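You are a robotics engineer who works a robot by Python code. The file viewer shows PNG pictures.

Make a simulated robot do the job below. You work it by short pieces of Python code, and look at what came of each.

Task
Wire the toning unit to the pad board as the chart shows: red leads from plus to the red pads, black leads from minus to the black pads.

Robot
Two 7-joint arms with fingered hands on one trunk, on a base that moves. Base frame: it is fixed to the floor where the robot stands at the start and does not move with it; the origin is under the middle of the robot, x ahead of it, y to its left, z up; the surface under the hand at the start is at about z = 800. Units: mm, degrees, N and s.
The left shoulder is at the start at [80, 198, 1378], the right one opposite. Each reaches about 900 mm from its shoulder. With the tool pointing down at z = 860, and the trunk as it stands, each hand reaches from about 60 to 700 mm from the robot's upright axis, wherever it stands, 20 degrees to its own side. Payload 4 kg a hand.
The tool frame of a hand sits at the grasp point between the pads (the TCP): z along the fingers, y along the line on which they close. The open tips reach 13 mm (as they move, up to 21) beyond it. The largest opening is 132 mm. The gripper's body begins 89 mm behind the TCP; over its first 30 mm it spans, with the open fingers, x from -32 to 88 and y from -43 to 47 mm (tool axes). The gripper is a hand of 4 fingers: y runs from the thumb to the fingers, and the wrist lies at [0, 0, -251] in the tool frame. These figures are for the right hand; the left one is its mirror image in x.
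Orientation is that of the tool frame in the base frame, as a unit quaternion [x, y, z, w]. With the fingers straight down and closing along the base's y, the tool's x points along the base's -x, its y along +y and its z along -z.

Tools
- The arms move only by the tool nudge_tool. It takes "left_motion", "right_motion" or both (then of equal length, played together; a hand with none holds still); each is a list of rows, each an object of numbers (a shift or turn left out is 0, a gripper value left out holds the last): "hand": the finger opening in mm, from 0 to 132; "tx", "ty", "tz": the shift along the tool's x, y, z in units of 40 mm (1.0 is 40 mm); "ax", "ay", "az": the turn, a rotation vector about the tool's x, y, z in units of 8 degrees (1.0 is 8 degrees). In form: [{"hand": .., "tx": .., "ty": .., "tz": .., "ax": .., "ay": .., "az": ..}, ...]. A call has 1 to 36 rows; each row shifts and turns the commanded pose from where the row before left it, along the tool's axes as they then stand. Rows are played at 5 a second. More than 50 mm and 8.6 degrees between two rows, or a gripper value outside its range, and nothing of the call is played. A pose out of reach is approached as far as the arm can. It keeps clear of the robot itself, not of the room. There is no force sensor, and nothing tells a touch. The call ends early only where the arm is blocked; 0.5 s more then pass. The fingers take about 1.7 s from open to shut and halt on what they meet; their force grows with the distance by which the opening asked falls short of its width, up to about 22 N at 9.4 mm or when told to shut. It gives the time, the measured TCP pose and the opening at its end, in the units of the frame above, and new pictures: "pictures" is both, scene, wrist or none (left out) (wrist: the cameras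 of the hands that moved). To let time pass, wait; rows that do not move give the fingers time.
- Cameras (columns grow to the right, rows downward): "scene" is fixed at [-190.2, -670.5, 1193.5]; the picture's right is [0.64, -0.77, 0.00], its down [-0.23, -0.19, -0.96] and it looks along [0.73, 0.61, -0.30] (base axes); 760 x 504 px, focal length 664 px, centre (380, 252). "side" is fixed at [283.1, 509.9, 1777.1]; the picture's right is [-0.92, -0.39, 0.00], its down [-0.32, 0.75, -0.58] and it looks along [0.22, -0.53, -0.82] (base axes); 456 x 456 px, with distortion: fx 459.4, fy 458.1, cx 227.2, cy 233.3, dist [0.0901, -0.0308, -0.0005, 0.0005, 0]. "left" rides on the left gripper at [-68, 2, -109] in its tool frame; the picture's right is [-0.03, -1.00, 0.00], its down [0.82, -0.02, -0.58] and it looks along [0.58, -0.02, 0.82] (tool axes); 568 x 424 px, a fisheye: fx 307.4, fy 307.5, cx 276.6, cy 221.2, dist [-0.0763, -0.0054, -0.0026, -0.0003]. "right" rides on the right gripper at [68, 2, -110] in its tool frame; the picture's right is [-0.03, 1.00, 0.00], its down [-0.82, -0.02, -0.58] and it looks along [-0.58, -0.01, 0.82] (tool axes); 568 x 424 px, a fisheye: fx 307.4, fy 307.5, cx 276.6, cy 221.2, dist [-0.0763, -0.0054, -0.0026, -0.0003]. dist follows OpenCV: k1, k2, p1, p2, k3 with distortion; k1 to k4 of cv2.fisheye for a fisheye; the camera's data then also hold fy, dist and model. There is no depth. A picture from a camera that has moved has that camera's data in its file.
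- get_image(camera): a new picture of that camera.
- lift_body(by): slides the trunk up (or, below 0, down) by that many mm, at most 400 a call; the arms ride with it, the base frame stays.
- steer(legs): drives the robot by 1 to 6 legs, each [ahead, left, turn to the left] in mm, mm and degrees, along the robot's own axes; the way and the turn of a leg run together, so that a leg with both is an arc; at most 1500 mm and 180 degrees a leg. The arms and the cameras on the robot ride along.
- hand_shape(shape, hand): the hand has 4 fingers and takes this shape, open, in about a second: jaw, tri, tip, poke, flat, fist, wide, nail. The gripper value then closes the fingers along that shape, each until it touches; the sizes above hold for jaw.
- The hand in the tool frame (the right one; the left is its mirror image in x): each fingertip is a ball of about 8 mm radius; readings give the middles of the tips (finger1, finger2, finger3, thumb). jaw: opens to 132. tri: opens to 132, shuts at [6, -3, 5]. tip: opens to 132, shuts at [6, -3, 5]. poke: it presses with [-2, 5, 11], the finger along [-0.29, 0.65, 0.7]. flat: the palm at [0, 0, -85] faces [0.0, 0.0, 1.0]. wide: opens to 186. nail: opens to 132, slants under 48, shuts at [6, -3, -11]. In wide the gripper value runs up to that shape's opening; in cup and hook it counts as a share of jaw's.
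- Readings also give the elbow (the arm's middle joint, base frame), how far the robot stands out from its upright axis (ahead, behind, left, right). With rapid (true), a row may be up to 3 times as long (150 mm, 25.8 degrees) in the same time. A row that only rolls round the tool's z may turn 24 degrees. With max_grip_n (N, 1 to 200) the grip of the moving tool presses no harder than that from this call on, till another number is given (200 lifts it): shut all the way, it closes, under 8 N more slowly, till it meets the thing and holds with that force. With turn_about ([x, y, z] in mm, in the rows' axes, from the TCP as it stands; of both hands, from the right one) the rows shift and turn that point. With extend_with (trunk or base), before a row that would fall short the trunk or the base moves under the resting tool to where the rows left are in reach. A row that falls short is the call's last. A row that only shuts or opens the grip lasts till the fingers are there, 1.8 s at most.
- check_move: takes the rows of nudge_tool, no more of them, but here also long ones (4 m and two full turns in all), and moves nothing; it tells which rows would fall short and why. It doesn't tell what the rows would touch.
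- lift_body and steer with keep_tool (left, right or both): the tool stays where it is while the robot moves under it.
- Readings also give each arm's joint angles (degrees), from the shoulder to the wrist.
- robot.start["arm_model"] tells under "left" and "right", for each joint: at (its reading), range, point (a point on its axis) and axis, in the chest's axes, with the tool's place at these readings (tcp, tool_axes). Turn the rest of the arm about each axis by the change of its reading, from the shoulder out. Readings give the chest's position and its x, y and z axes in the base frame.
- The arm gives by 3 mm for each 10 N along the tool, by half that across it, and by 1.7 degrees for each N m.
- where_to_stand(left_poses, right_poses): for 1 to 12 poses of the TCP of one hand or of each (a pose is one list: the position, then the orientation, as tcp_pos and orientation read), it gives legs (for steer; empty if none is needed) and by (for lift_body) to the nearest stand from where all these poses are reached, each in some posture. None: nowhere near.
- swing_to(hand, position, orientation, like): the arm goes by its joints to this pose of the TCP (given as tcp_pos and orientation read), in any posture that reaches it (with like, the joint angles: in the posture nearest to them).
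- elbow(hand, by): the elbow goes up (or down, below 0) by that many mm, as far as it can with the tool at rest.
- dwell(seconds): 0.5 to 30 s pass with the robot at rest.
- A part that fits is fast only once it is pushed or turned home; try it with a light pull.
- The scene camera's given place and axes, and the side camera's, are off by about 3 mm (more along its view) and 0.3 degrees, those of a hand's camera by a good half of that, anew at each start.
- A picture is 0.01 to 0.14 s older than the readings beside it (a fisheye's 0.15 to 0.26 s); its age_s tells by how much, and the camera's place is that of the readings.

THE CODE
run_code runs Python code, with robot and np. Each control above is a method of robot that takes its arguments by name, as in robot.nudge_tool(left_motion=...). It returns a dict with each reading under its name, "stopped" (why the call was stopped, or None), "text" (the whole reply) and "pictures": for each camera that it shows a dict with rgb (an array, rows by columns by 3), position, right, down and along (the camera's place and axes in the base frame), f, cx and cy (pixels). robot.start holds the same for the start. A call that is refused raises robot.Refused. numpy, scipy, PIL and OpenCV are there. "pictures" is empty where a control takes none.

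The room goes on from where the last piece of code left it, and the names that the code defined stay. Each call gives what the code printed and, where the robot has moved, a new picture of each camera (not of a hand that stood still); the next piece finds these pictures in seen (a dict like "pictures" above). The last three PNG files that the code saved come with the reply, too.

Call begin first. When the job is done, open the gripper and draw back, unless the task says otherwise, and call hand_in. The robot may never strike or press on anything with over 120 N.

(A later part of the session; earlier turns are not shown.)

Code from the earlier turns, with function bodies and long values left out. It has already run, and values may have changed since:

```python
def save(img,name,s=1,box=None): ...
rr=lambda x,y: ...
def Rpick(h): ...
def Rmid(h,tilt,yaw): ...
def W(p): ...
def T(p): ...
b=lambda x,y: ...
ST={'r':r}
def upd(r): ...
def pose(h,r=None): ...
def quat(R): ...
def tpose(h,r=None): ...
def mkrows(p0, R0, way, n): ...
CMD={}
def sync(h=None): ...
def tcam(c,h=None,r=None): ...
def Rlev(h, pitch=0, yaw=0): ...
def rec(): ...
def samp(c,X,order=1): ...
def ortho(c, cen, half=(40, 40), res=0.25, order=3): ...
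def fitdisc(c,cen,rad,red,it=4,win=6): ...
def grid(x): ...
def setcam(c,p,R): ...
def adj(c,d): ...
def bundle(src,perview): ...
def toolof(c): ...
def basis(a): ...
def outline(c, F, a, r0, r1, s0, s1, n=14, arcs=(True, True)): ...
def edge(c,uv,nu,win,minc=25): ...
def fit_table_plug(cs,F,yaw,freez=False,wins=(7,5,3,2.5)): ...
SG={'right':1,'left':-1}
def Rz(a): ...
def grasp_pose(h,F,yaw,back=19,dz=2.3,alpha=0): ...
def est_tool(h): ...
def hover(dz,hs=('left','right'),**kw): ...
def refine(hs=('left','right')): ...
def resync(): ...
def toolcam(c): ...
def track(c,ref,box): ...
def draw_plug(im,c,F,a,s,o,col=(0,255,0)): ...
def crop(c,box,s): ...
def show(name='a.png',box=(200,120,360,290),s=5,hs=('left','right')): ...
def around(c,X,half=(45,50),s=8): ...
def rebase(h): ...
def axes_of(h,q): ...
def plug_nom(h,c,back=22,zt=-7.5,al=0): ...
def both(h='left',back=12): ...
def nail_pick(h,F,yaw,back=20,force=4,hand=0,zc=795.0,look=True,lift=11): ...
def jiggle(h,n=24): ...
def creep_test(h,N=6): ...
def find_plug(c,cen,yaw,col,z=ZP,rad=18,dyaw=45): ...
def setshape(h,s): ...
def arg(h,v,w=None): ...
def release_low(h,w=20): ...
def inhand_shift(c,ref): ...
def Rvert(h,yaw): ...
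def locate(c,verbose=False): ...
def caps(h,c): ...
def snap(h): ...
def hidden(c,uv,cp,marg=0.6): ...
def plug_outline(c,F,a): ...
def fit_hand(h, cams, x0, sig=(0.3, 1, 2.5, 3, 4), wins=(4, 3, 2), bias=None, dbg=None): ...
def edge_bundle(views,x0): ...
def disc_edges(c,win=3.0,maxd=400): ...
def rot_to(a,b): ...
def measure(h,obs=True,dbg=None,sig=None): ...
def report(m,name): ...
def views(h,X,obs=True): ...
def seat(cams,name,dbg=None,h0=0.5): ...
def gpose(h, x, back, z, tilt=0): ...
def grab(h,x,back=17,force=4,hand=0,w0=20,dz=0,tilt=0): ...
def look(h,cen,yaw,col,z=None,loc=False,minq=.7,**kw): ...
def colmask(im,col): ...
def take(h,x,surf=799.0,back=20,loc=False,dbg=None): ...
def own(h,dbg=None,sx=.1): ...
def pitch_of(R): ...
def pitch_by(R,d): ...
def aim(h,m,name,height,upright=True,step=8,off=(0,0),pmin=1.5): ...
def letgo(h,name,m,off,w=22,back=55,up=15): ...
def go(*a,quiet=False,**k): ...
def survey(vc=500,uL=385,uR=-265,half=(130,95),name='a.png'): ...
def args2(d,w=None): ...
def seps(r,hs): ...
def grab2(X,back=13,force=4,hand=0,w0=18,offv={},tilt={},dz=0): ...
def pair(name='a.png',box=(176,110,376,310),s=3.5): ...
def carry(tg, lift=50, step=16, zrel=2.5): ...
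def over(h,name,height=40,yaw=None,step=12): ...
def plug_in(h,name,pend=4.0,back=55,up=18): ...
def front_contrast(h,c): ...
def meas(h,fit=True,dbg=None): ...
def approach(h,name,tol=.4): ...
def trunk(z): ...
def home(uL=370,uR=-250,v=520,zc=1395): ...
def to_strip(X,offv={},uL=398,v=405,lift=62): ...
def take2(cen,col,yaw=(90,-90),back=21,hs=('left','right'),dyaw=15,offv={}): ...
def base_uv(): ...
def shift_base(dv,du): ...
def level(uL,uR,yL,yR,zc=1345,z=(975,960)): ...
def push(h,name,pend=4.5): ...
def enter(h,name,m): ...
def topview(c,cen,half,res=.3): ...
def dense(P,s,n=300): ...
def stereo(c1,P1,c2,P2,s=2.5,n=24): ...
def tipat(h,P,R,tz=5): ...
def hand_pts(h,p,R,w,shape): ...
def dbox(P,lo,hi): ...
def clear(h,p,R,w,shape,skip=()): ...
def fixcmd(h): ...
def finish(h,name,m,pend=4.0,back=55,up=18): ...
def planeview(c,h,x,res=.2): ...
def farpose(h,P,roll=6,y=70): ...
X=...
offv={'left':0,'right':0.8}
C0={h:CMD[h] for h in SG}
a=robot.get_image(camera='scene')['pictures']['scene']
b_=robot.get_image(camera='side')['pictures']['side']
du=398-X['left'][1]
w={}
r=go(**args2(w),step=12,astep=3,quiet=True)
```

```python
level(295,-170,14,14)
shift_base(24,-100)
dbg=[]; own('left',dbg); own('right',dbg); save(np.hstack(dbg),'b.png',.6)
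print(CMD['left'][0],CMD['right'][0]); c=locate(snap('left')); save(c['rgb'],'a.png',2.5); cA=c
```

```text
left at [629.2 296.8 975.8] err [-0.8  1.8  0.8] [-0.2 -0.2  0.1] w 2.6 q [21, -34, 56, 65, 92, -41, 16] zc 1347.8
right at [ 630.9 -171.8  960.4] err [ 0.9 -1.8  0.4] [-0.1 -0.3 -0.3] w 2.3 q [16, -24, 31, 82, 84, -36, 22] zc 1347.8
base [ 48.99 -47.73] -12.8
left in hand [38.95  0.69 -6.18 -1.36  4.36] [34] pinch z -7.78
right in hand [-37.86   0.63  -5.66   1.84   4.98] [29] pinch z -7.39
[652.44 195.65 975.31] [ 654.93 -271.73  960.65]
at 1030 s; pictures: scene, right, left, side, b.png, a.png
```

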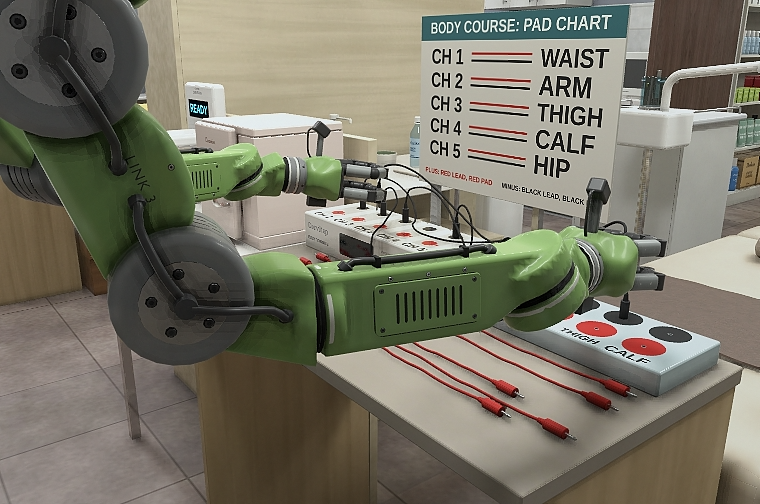

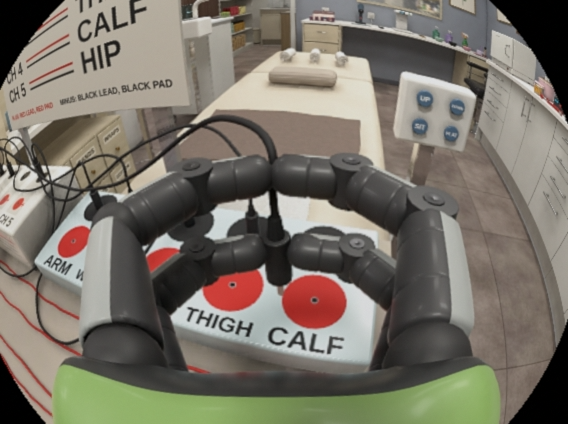

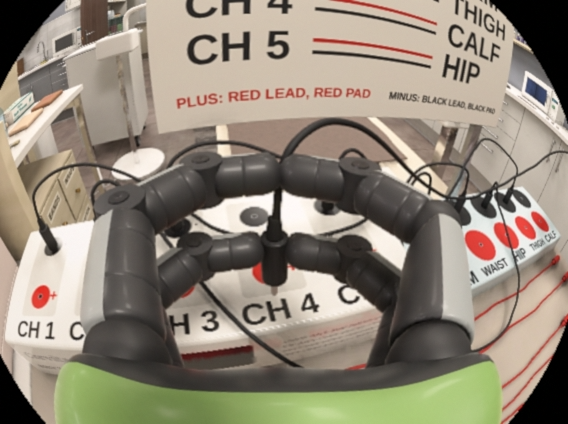

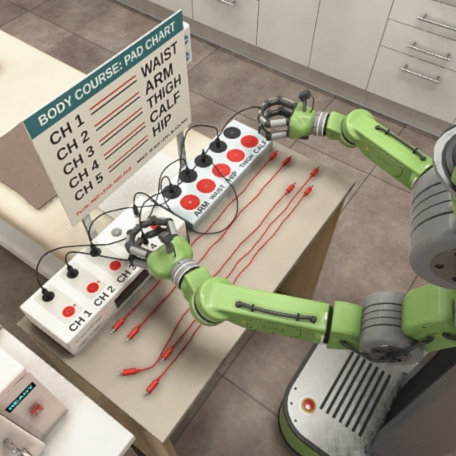

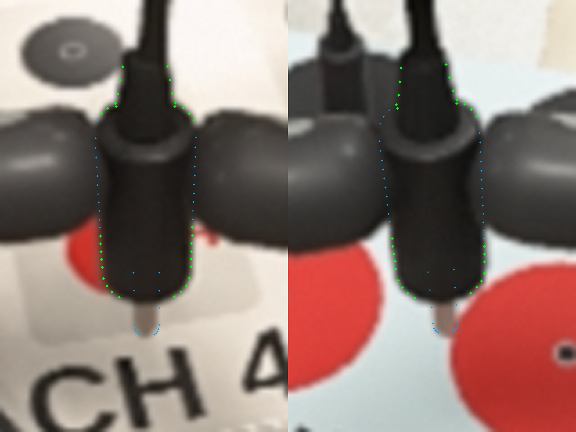

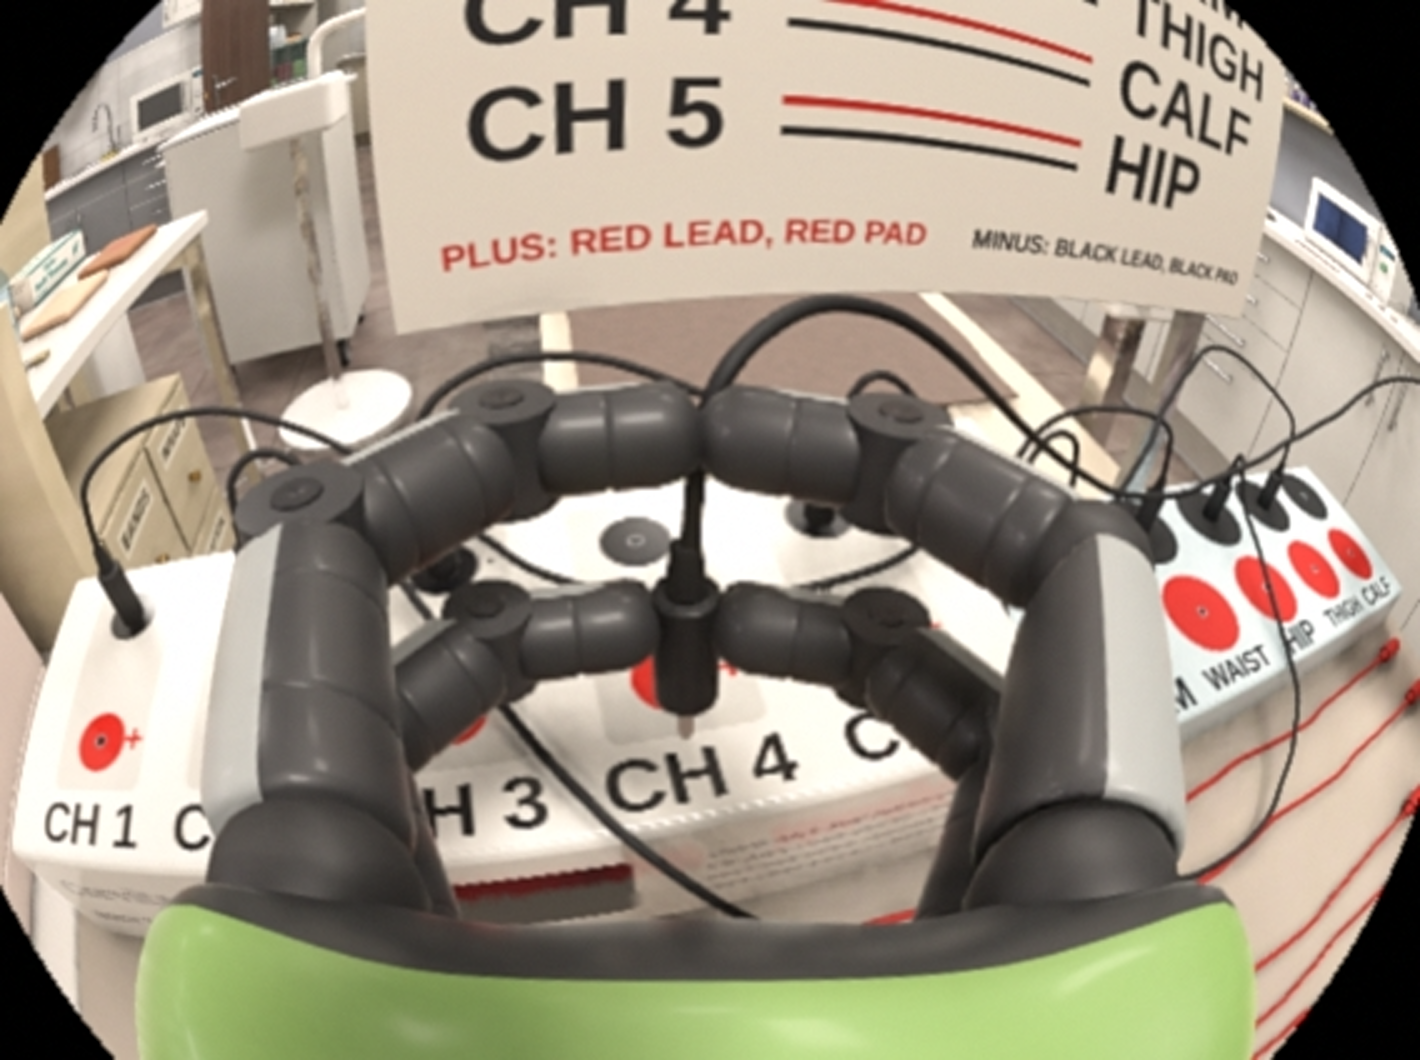

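```python
Rl=Rlev('left',5,9); Rr=Rlev('right',5,10)
go(L=((690,193,945),Rl),R=((685,-275,955),Rr),step=10,astep=3,quiet=True)
own('left'); pL,_=over('left','4b',20)
go(L=[(pL-[40,-3,0],Rl),(pL,Rl)],R=[((705,-278,950),Rr),((735,-280,945),Rr)],step=6,hold=2)
dbg=[]; own('left',dbg); save(dbg[0],'b.png',.6)
c=locate(snap('left')); save(c['rgb'],'a.png',2.5); print(c['nedge'],clear('left',*CMD['left'],3,'nail'))
```

```text
left in hand [38.93  0.82 -5.46 -1.1   6.53] [34] pinch z -7.85
left at [763.2 187.1 946.1] err [ 0.3 -0.3  1.1] [-0.2 -0.2  0.2] w 2.6 q [12, -5, 33, 53, 106, -24, -6] zc 1347.8
right at [ 734.5 -279.4  946.8] err [-0.5  0.6  1.8] [-0.1  0.1 -0.2] w 2.2 q [12, -5, 20, 70, 94, -25, 7] zc 1347.8
left in hand [38.92  0.81 -5.44 -1.17  6.22] [33] pinch z -7.72
245 {'chart': 22.1, '3b': 22.7}
at 1038 s; pictures: scene, right, left, side, b.png, a.png
```

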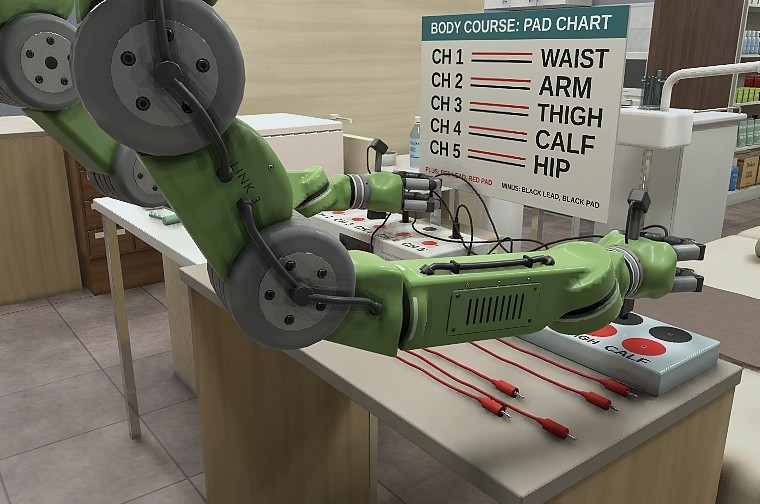

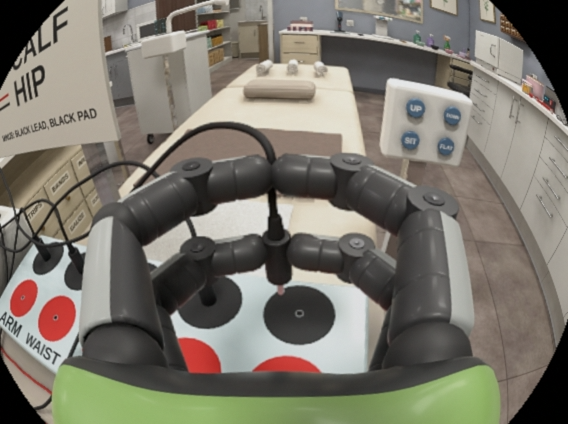

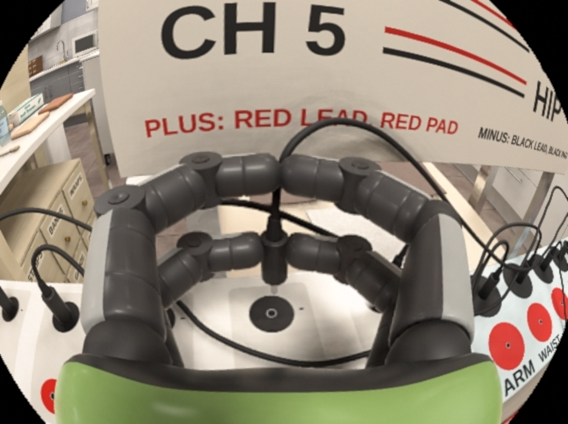

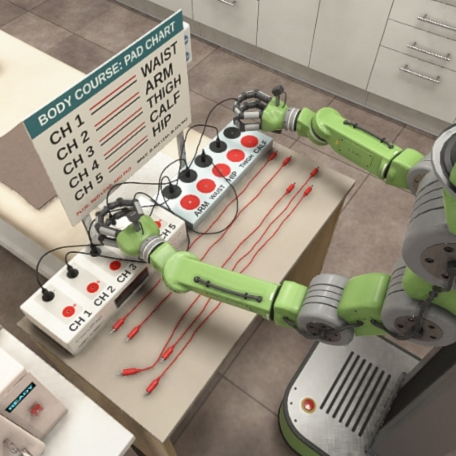

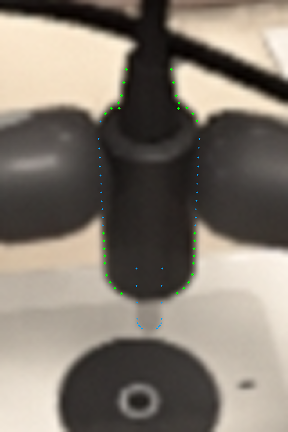

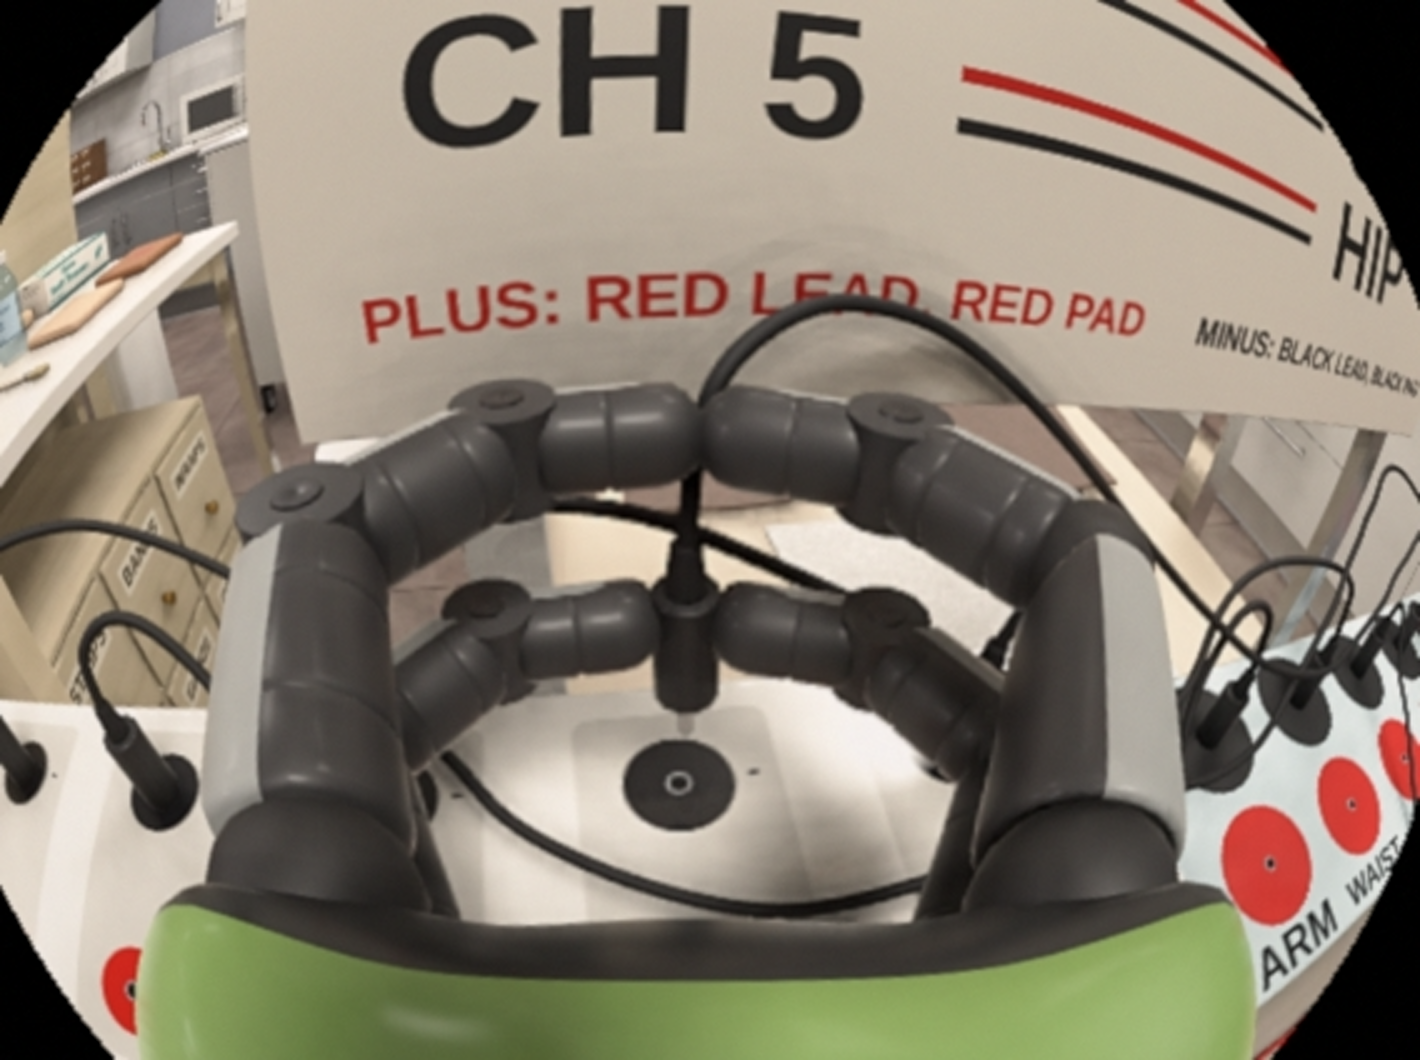

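```python
m=approach('left','4b'); save(finish('left','4b',m),'a.png')
```

```text
tip-sock [ 0.66 -1.35 21.45] tilt [ 1.31 -1.56] x [38.92  0.79 -4.99 -1.21  6.33] [32] 245
tip-sock [ 0.83  0.05 13.01] tilt [ 0.11 -0.16] x [38.92  0.79 -4.74 -1.22  6.48] [32] 258
tip-sock [ 0.01 -0.3   2.69] tilt [-0.05  0.29] x [38.92  0.79 -4.74 -1.22  6.48] None 244
enter: rigid tip-sock [-0.22  0.43 -3.58] refit [ 0.33  0.72 -3.64] [-0.    0.3   0.66  0.32 -0.74]
push (depth,lag): [(6.0, 0.9), (7.3, 2.1), (8.3, 3.7), (9.3, 5.2), (12.6, 4.4), (13.4, 5.0), (13.8, 6.1)]
light pull: rose 0.56
seat 4b [ 0.5   1.4  -0.05  0.01 -0.  ] [54]
at 1064 s; pictures: scene, left, side, a.png
```

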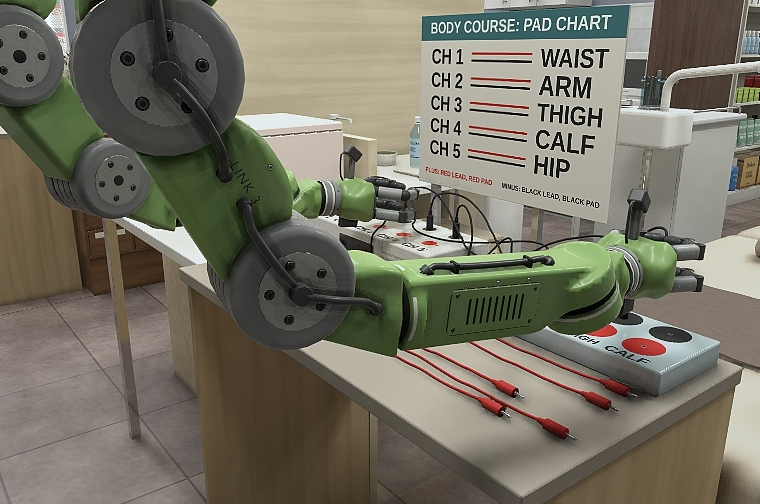

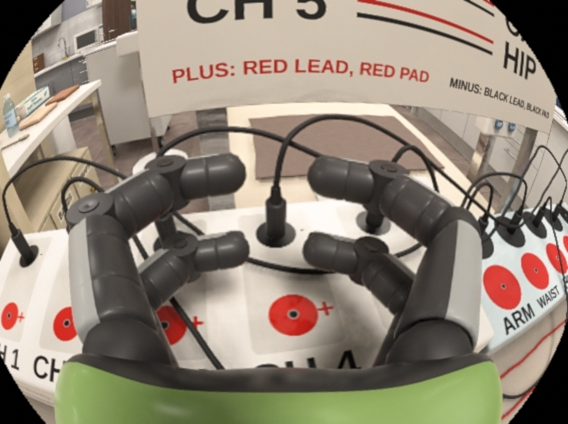

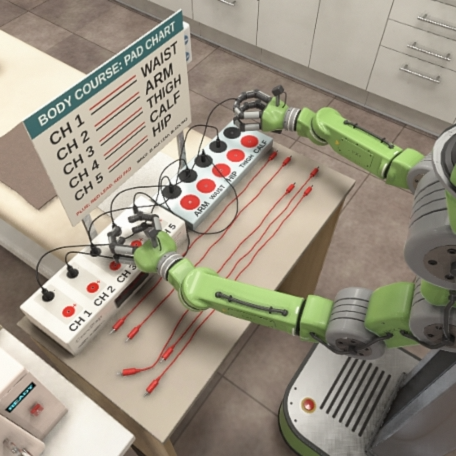

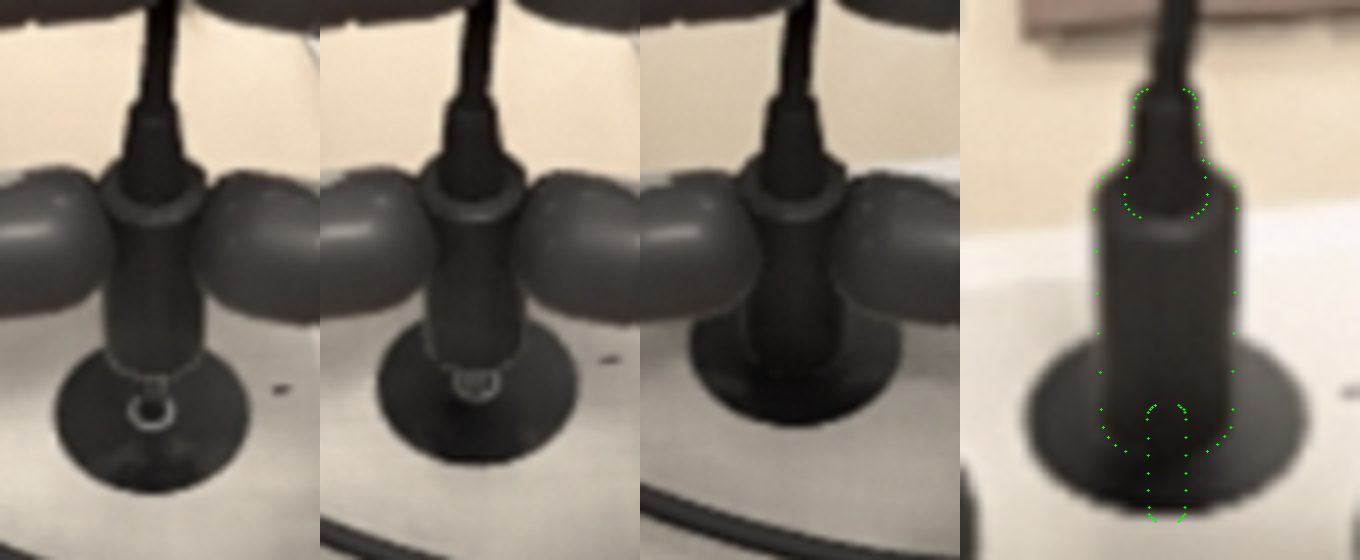

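```python
go(L=((650,200,975),Rlev('left',20,18)),step=12,astep=3,quiet=True)
dbg=[]; own('right',dbg)
go(R=over('right','CALFb',55),step=8,hold=1); own('right',dbg)
go(R=over('right','CALFb',33),step=8,hold=2); own('right',dbg)
c=locate(snap('right')); save(c['rgb'],'a.png',2); print(c['nedge'],clear('right',*CMD['right'],3,'nail')); save(np.hstack(dbg),'b.png',.6)
```

```text
right in hand [-37.85   0.67  -4.25   1.79   6.  ] [31] pinch z -6.34
right at [ 760.6 -289.5  937.8] err [ 0.4 -1.  -0.4] [-0.   0.1 -0. ] w 2.2 q [12, 5, 11, 68, 97, -26, 3] zc 1347.7
right in hand [-37.83   0.64  -4.15   1.72   6.15] [31] pinch z -6.29
right at [ 759.9 -289.6  915.7] err [-0.1 -1.  -0.5] [-0.1  0.2 -0.2] w 2.2 q [12, 8, 6, 66, 107, -26, -7] zc 1347.7
right in hand [-37.82   0.63  -4.06   1.64   6.45] [30] pinch z -6.3
226 {}
at 1068 s; pictures: scene, right, left, side, a.png, b.png
```

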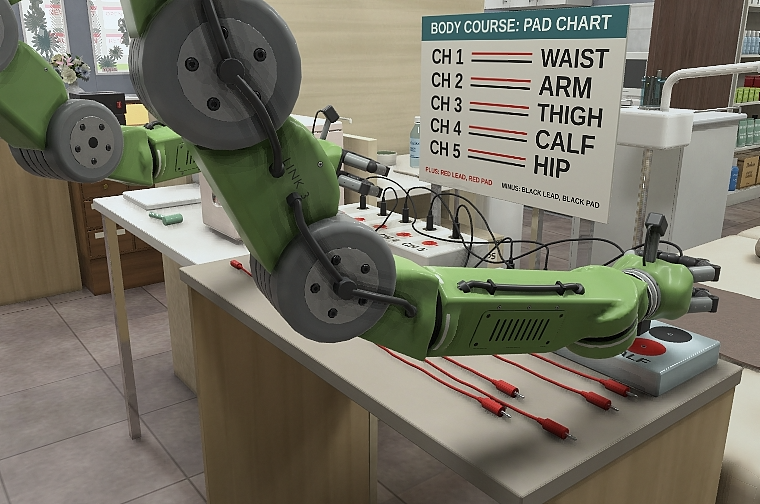

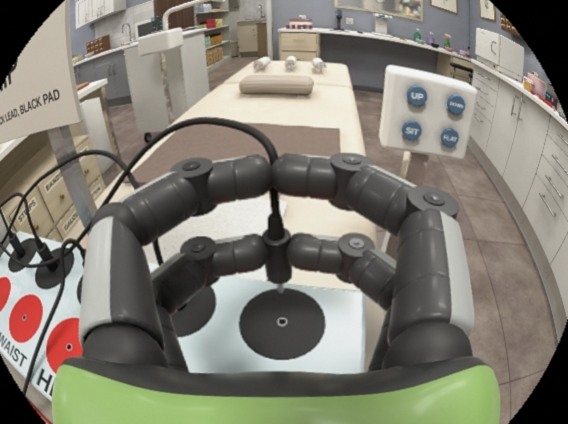

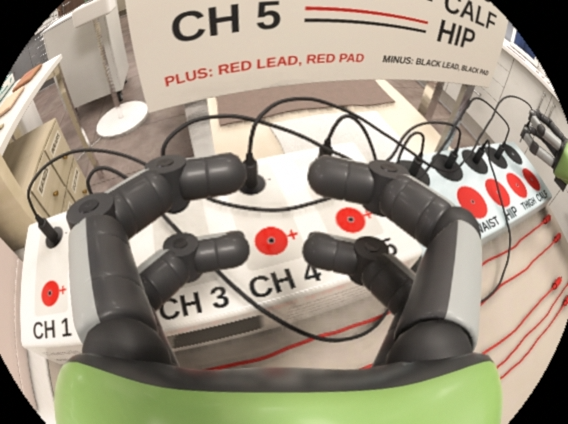

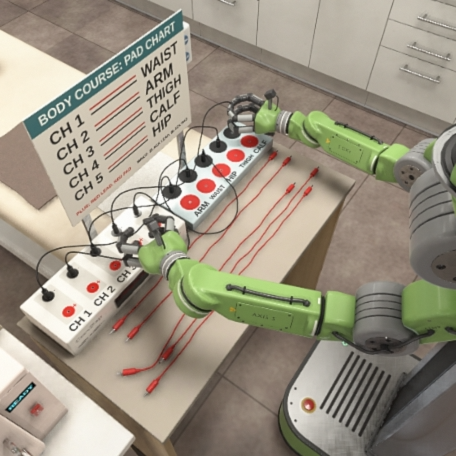

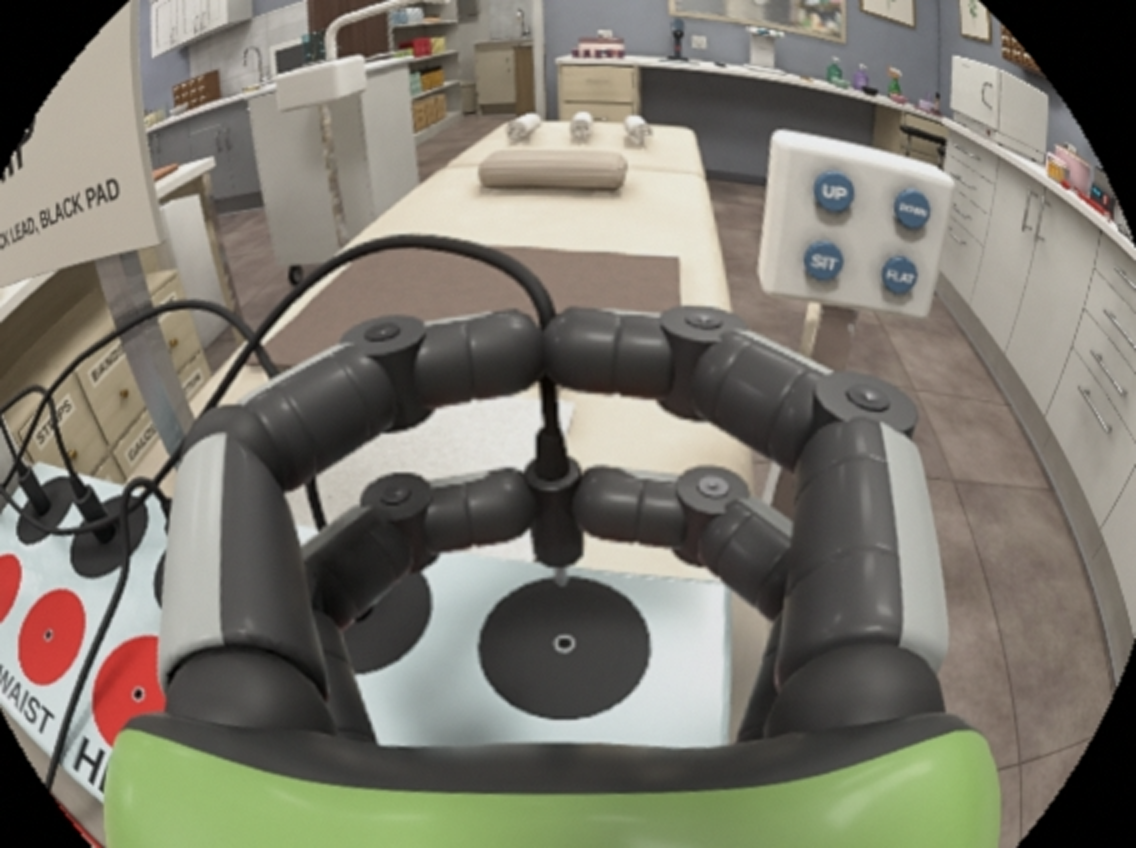

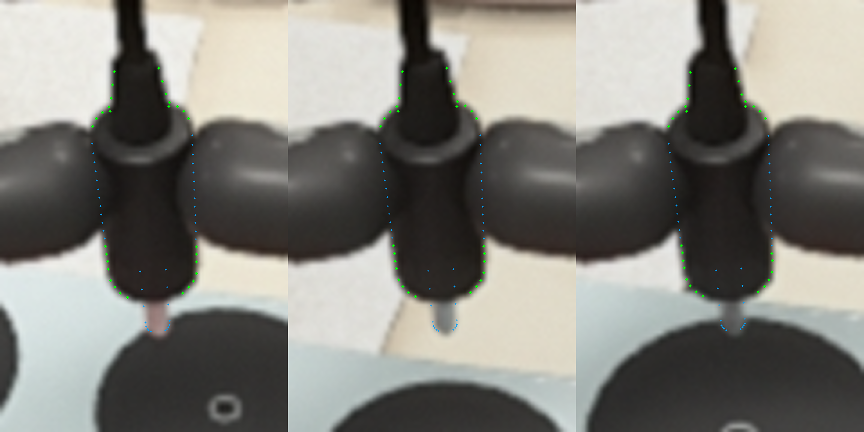

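```python
m=approach('right','CALFb'); save(finish('right','CALFb',m),'a.png')
```

```text
tip-sock [ 0.48  0.51 33.1 ] tilt [ 1.52 -1.33] x [-37.82   0.62  -4.06   1.61   6.46] [30] 224
tip-sock [ 0.2  -0.57 12.85] tilt [ 0.14 -0.3 ] x [-37.82   0.62  -4.06   1.61   6.46] None 206
tip-sock [ 0.17 -0.15  2.69] tilt [-0.06  0.38] x [-37.82   0.62  -4.06   1.61   6.46] None 196
enter: rigid tip-sock [-0.59 -0.07 -2.93] refit [ 0.94  0.33 -3.08] [ 0.   -0.09  1.42 -0.11  0.71]
push (depth,lag): [(5.9, 0.5), (7.3, 1.6), (8.1, 3.3), (8.9, 5.0), (12.9, 3.5), (13.2, 4.7), (13.7, 5.7), (13.9, 7.1)]
light pull: rose 0.42
seat CALFb [0.03 0.92 0.23 0.01 0.14] [56]
at 1089 s; pictures: scene, right, side, a.png
```

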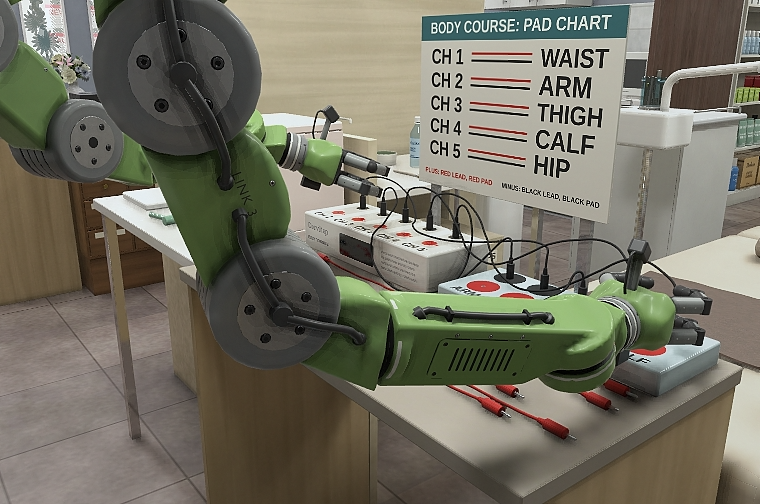

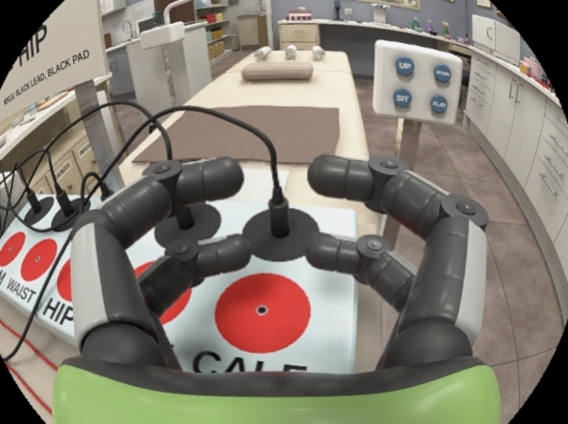

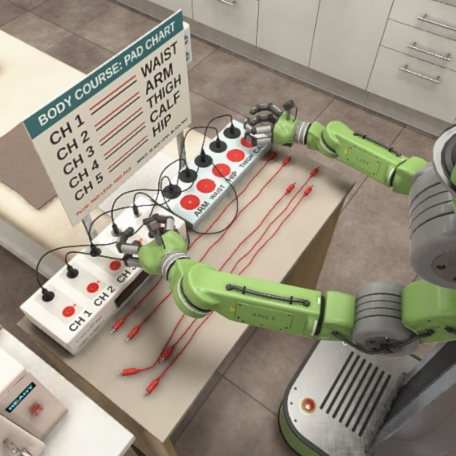

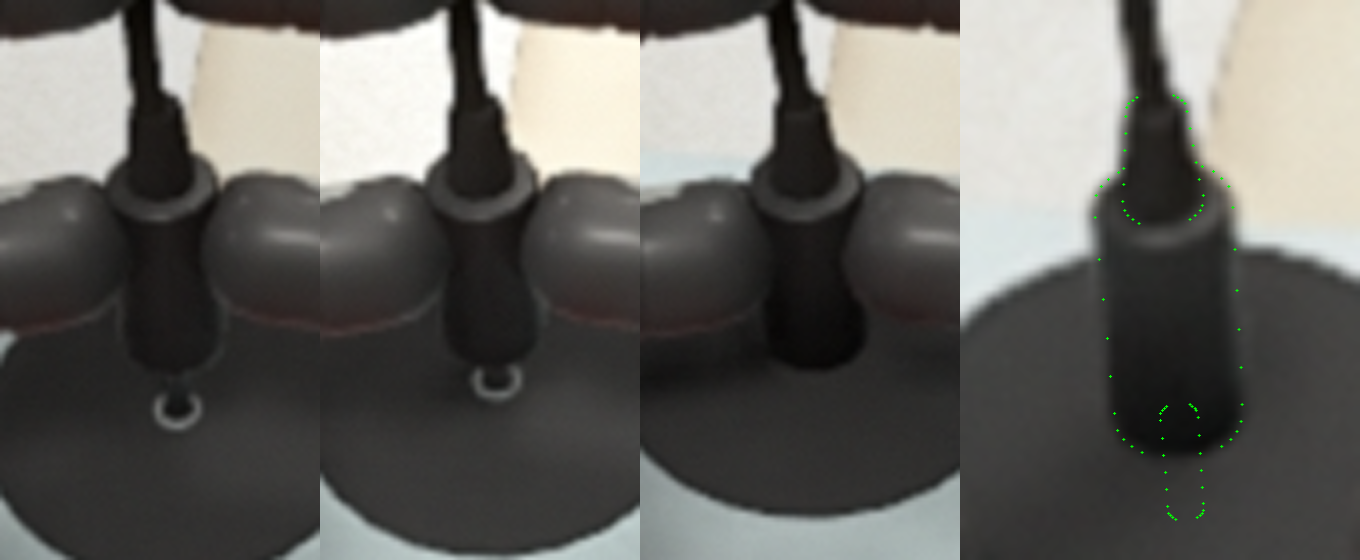

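```python
go(R=[((670,-295,925),Rlev('right',12,16)),((640,-290,950),Rlev('right',25,30))],step=14,astep=4,quiet=True)
shift_base(-27,97)
home(335,-295,555)
cs=survey(565,345,-285,(90,85))
```

```text
base [20.38 46.21] -12.4
at 1104 s; pictures: scene, right, left, side, a.png
```

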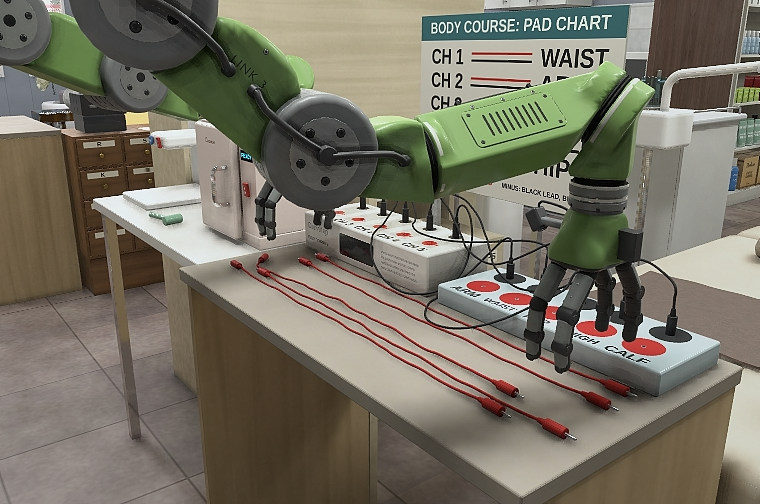

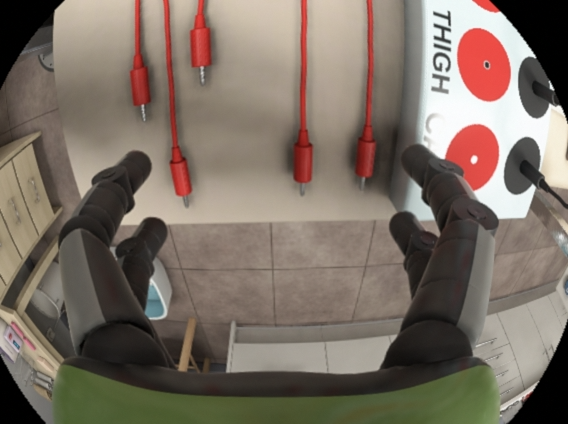

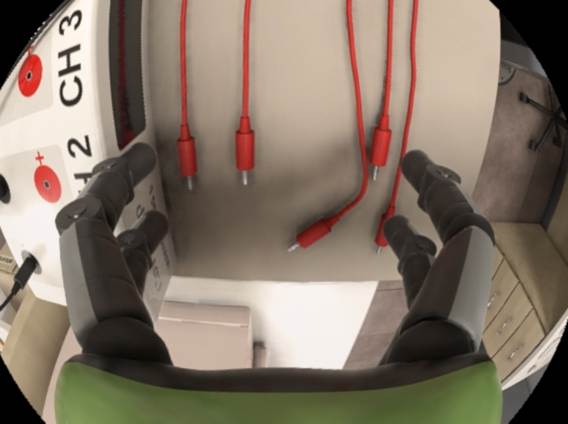

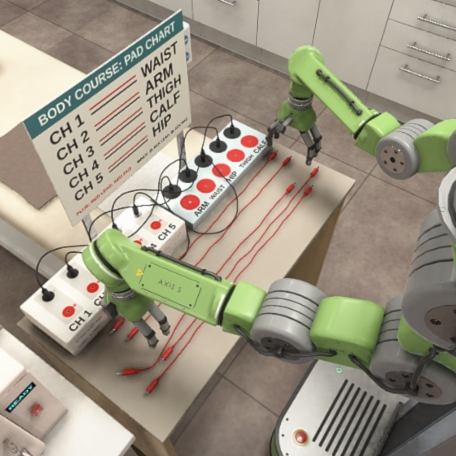

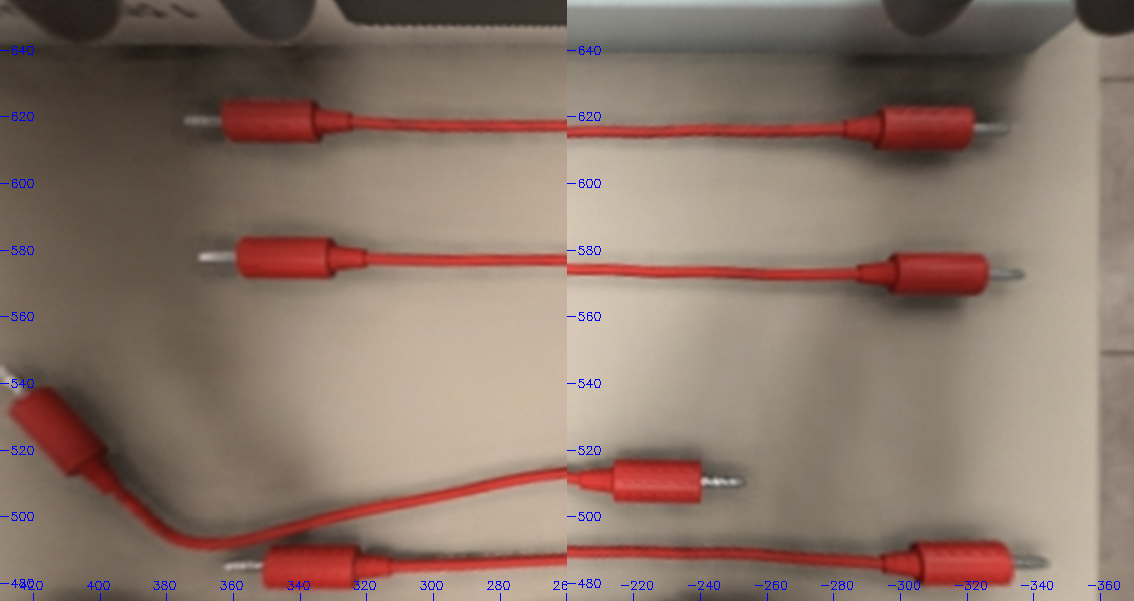

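```python
go(L=((562,336,868),Rpick('left')),R=((572,-303,868),Rpick('right')),wl=80,wr=80,step=14,hold=4,quiet=True)
X={'left':look('left',np.array([577.5,344.5]),90,'r',rad=6,dyaw=9),'right':look('right',np.array([573.,-311]),-90,'r',rad=6,dyaw=9)}
offv={}
grab2(X,back=11,offv=offv,dz=-.6); pair('c.png')
sp=seps(ST['r'],SG); assert all(22<sp[h][0]<27 for h in SG)
cen=to_strip(X,offv); print(cen)
go(**args2({h:(None,None) for h in SG},80),hold=6,quiet=True)
cs=survey(430,385,-275,(70,80))
```

```text
left plug [576.78 357.62 805.    90.25] True 1.0 0.45 d [0.36 1.3  0.3 ]
right plug [ 571.95 -322.06  805.    -90.63] True 1.0 0.22 d [ 0.02  1.89 -1.86]
z before {'left': np.float64(2.4), 'right': np.float64(1.5)} after {'left': np.float64(3.2), 'right': np.float64(1.3)} A,B {'left': (22.3, 12.6), 'right': (24.7, 14.0)}
carried {'left': (22.3, 11.4), 'right': (24.7, 14.0)}
{'left': (405, np.float64(385.0)), 'right': (405, np.float64(-268.6865684580177))}
at 1124 s; pictures: scene, right, left, side, c.png, a.png
```

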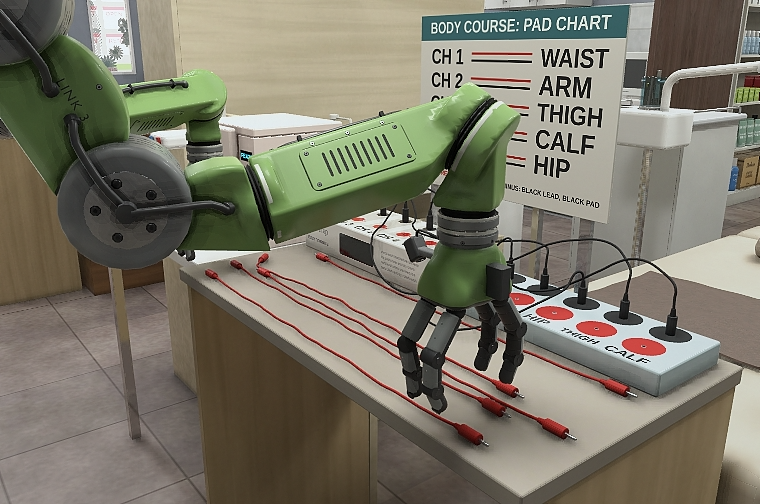

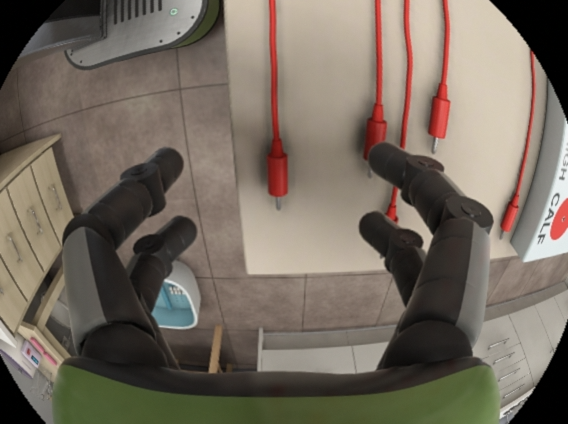

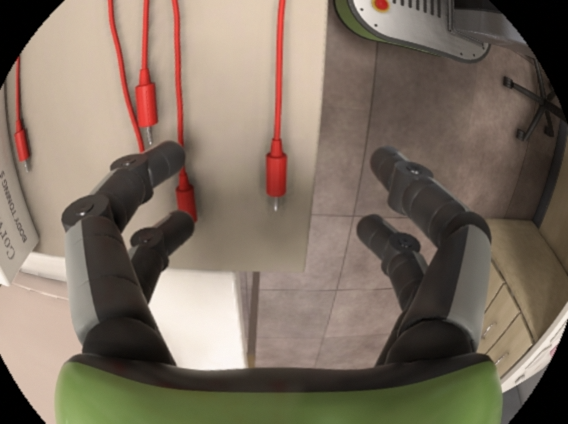

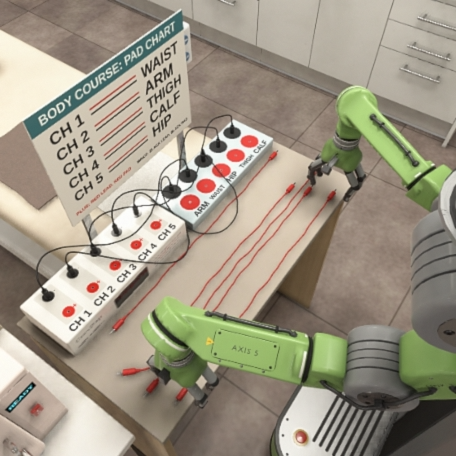

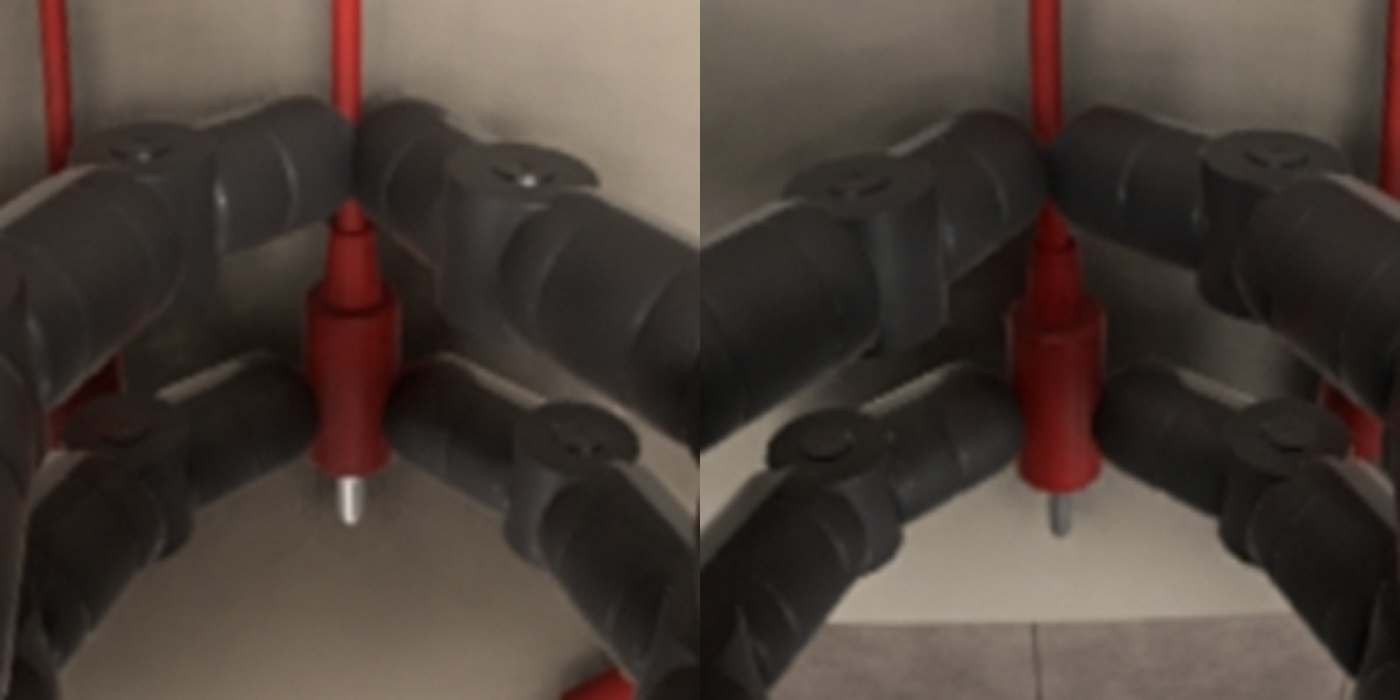

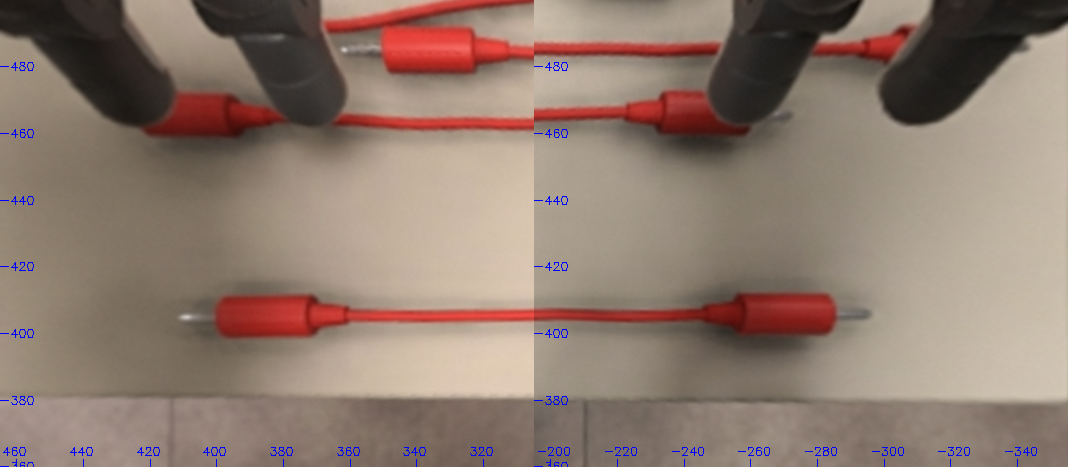

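```python
take2({'left':(405,385.5),'right':(405.5,-270)},'r'); pair()
```

```text
left plug [406.04 397.7  805.    91.02] True 1.0 0.32 d [ 0.59 -0.41 -0.73]
right plug [ 406.09 -282.48  805.    -90.21] True 1.0 0.2 d [-0.02 -0.67  0.88]
z before {'left': np.float64(1.2), 'right': np.float64(1.1)} after {'left': np.float64(1.3), 'right': np.float64(1.2)} A,B {'left': (24.1, 14.0), 'right': (24.0, 14.4)}
left in hand [38.37 -0.08 -8.4  -1.91 -0.02] [27]
right in hand [-38.58   0.61  -8.42   0.97  -0.01] [23]
left in hand [38.37 -0.09 -7.83 -1.81  1.92] [34] pinch z -8.51
right in hand [-38.57   0.58  -7.45   0.74   3.76] [33] pinch z -8.81
at 1135 s; pictures: scene, right, left, side, b.png, a.png
```

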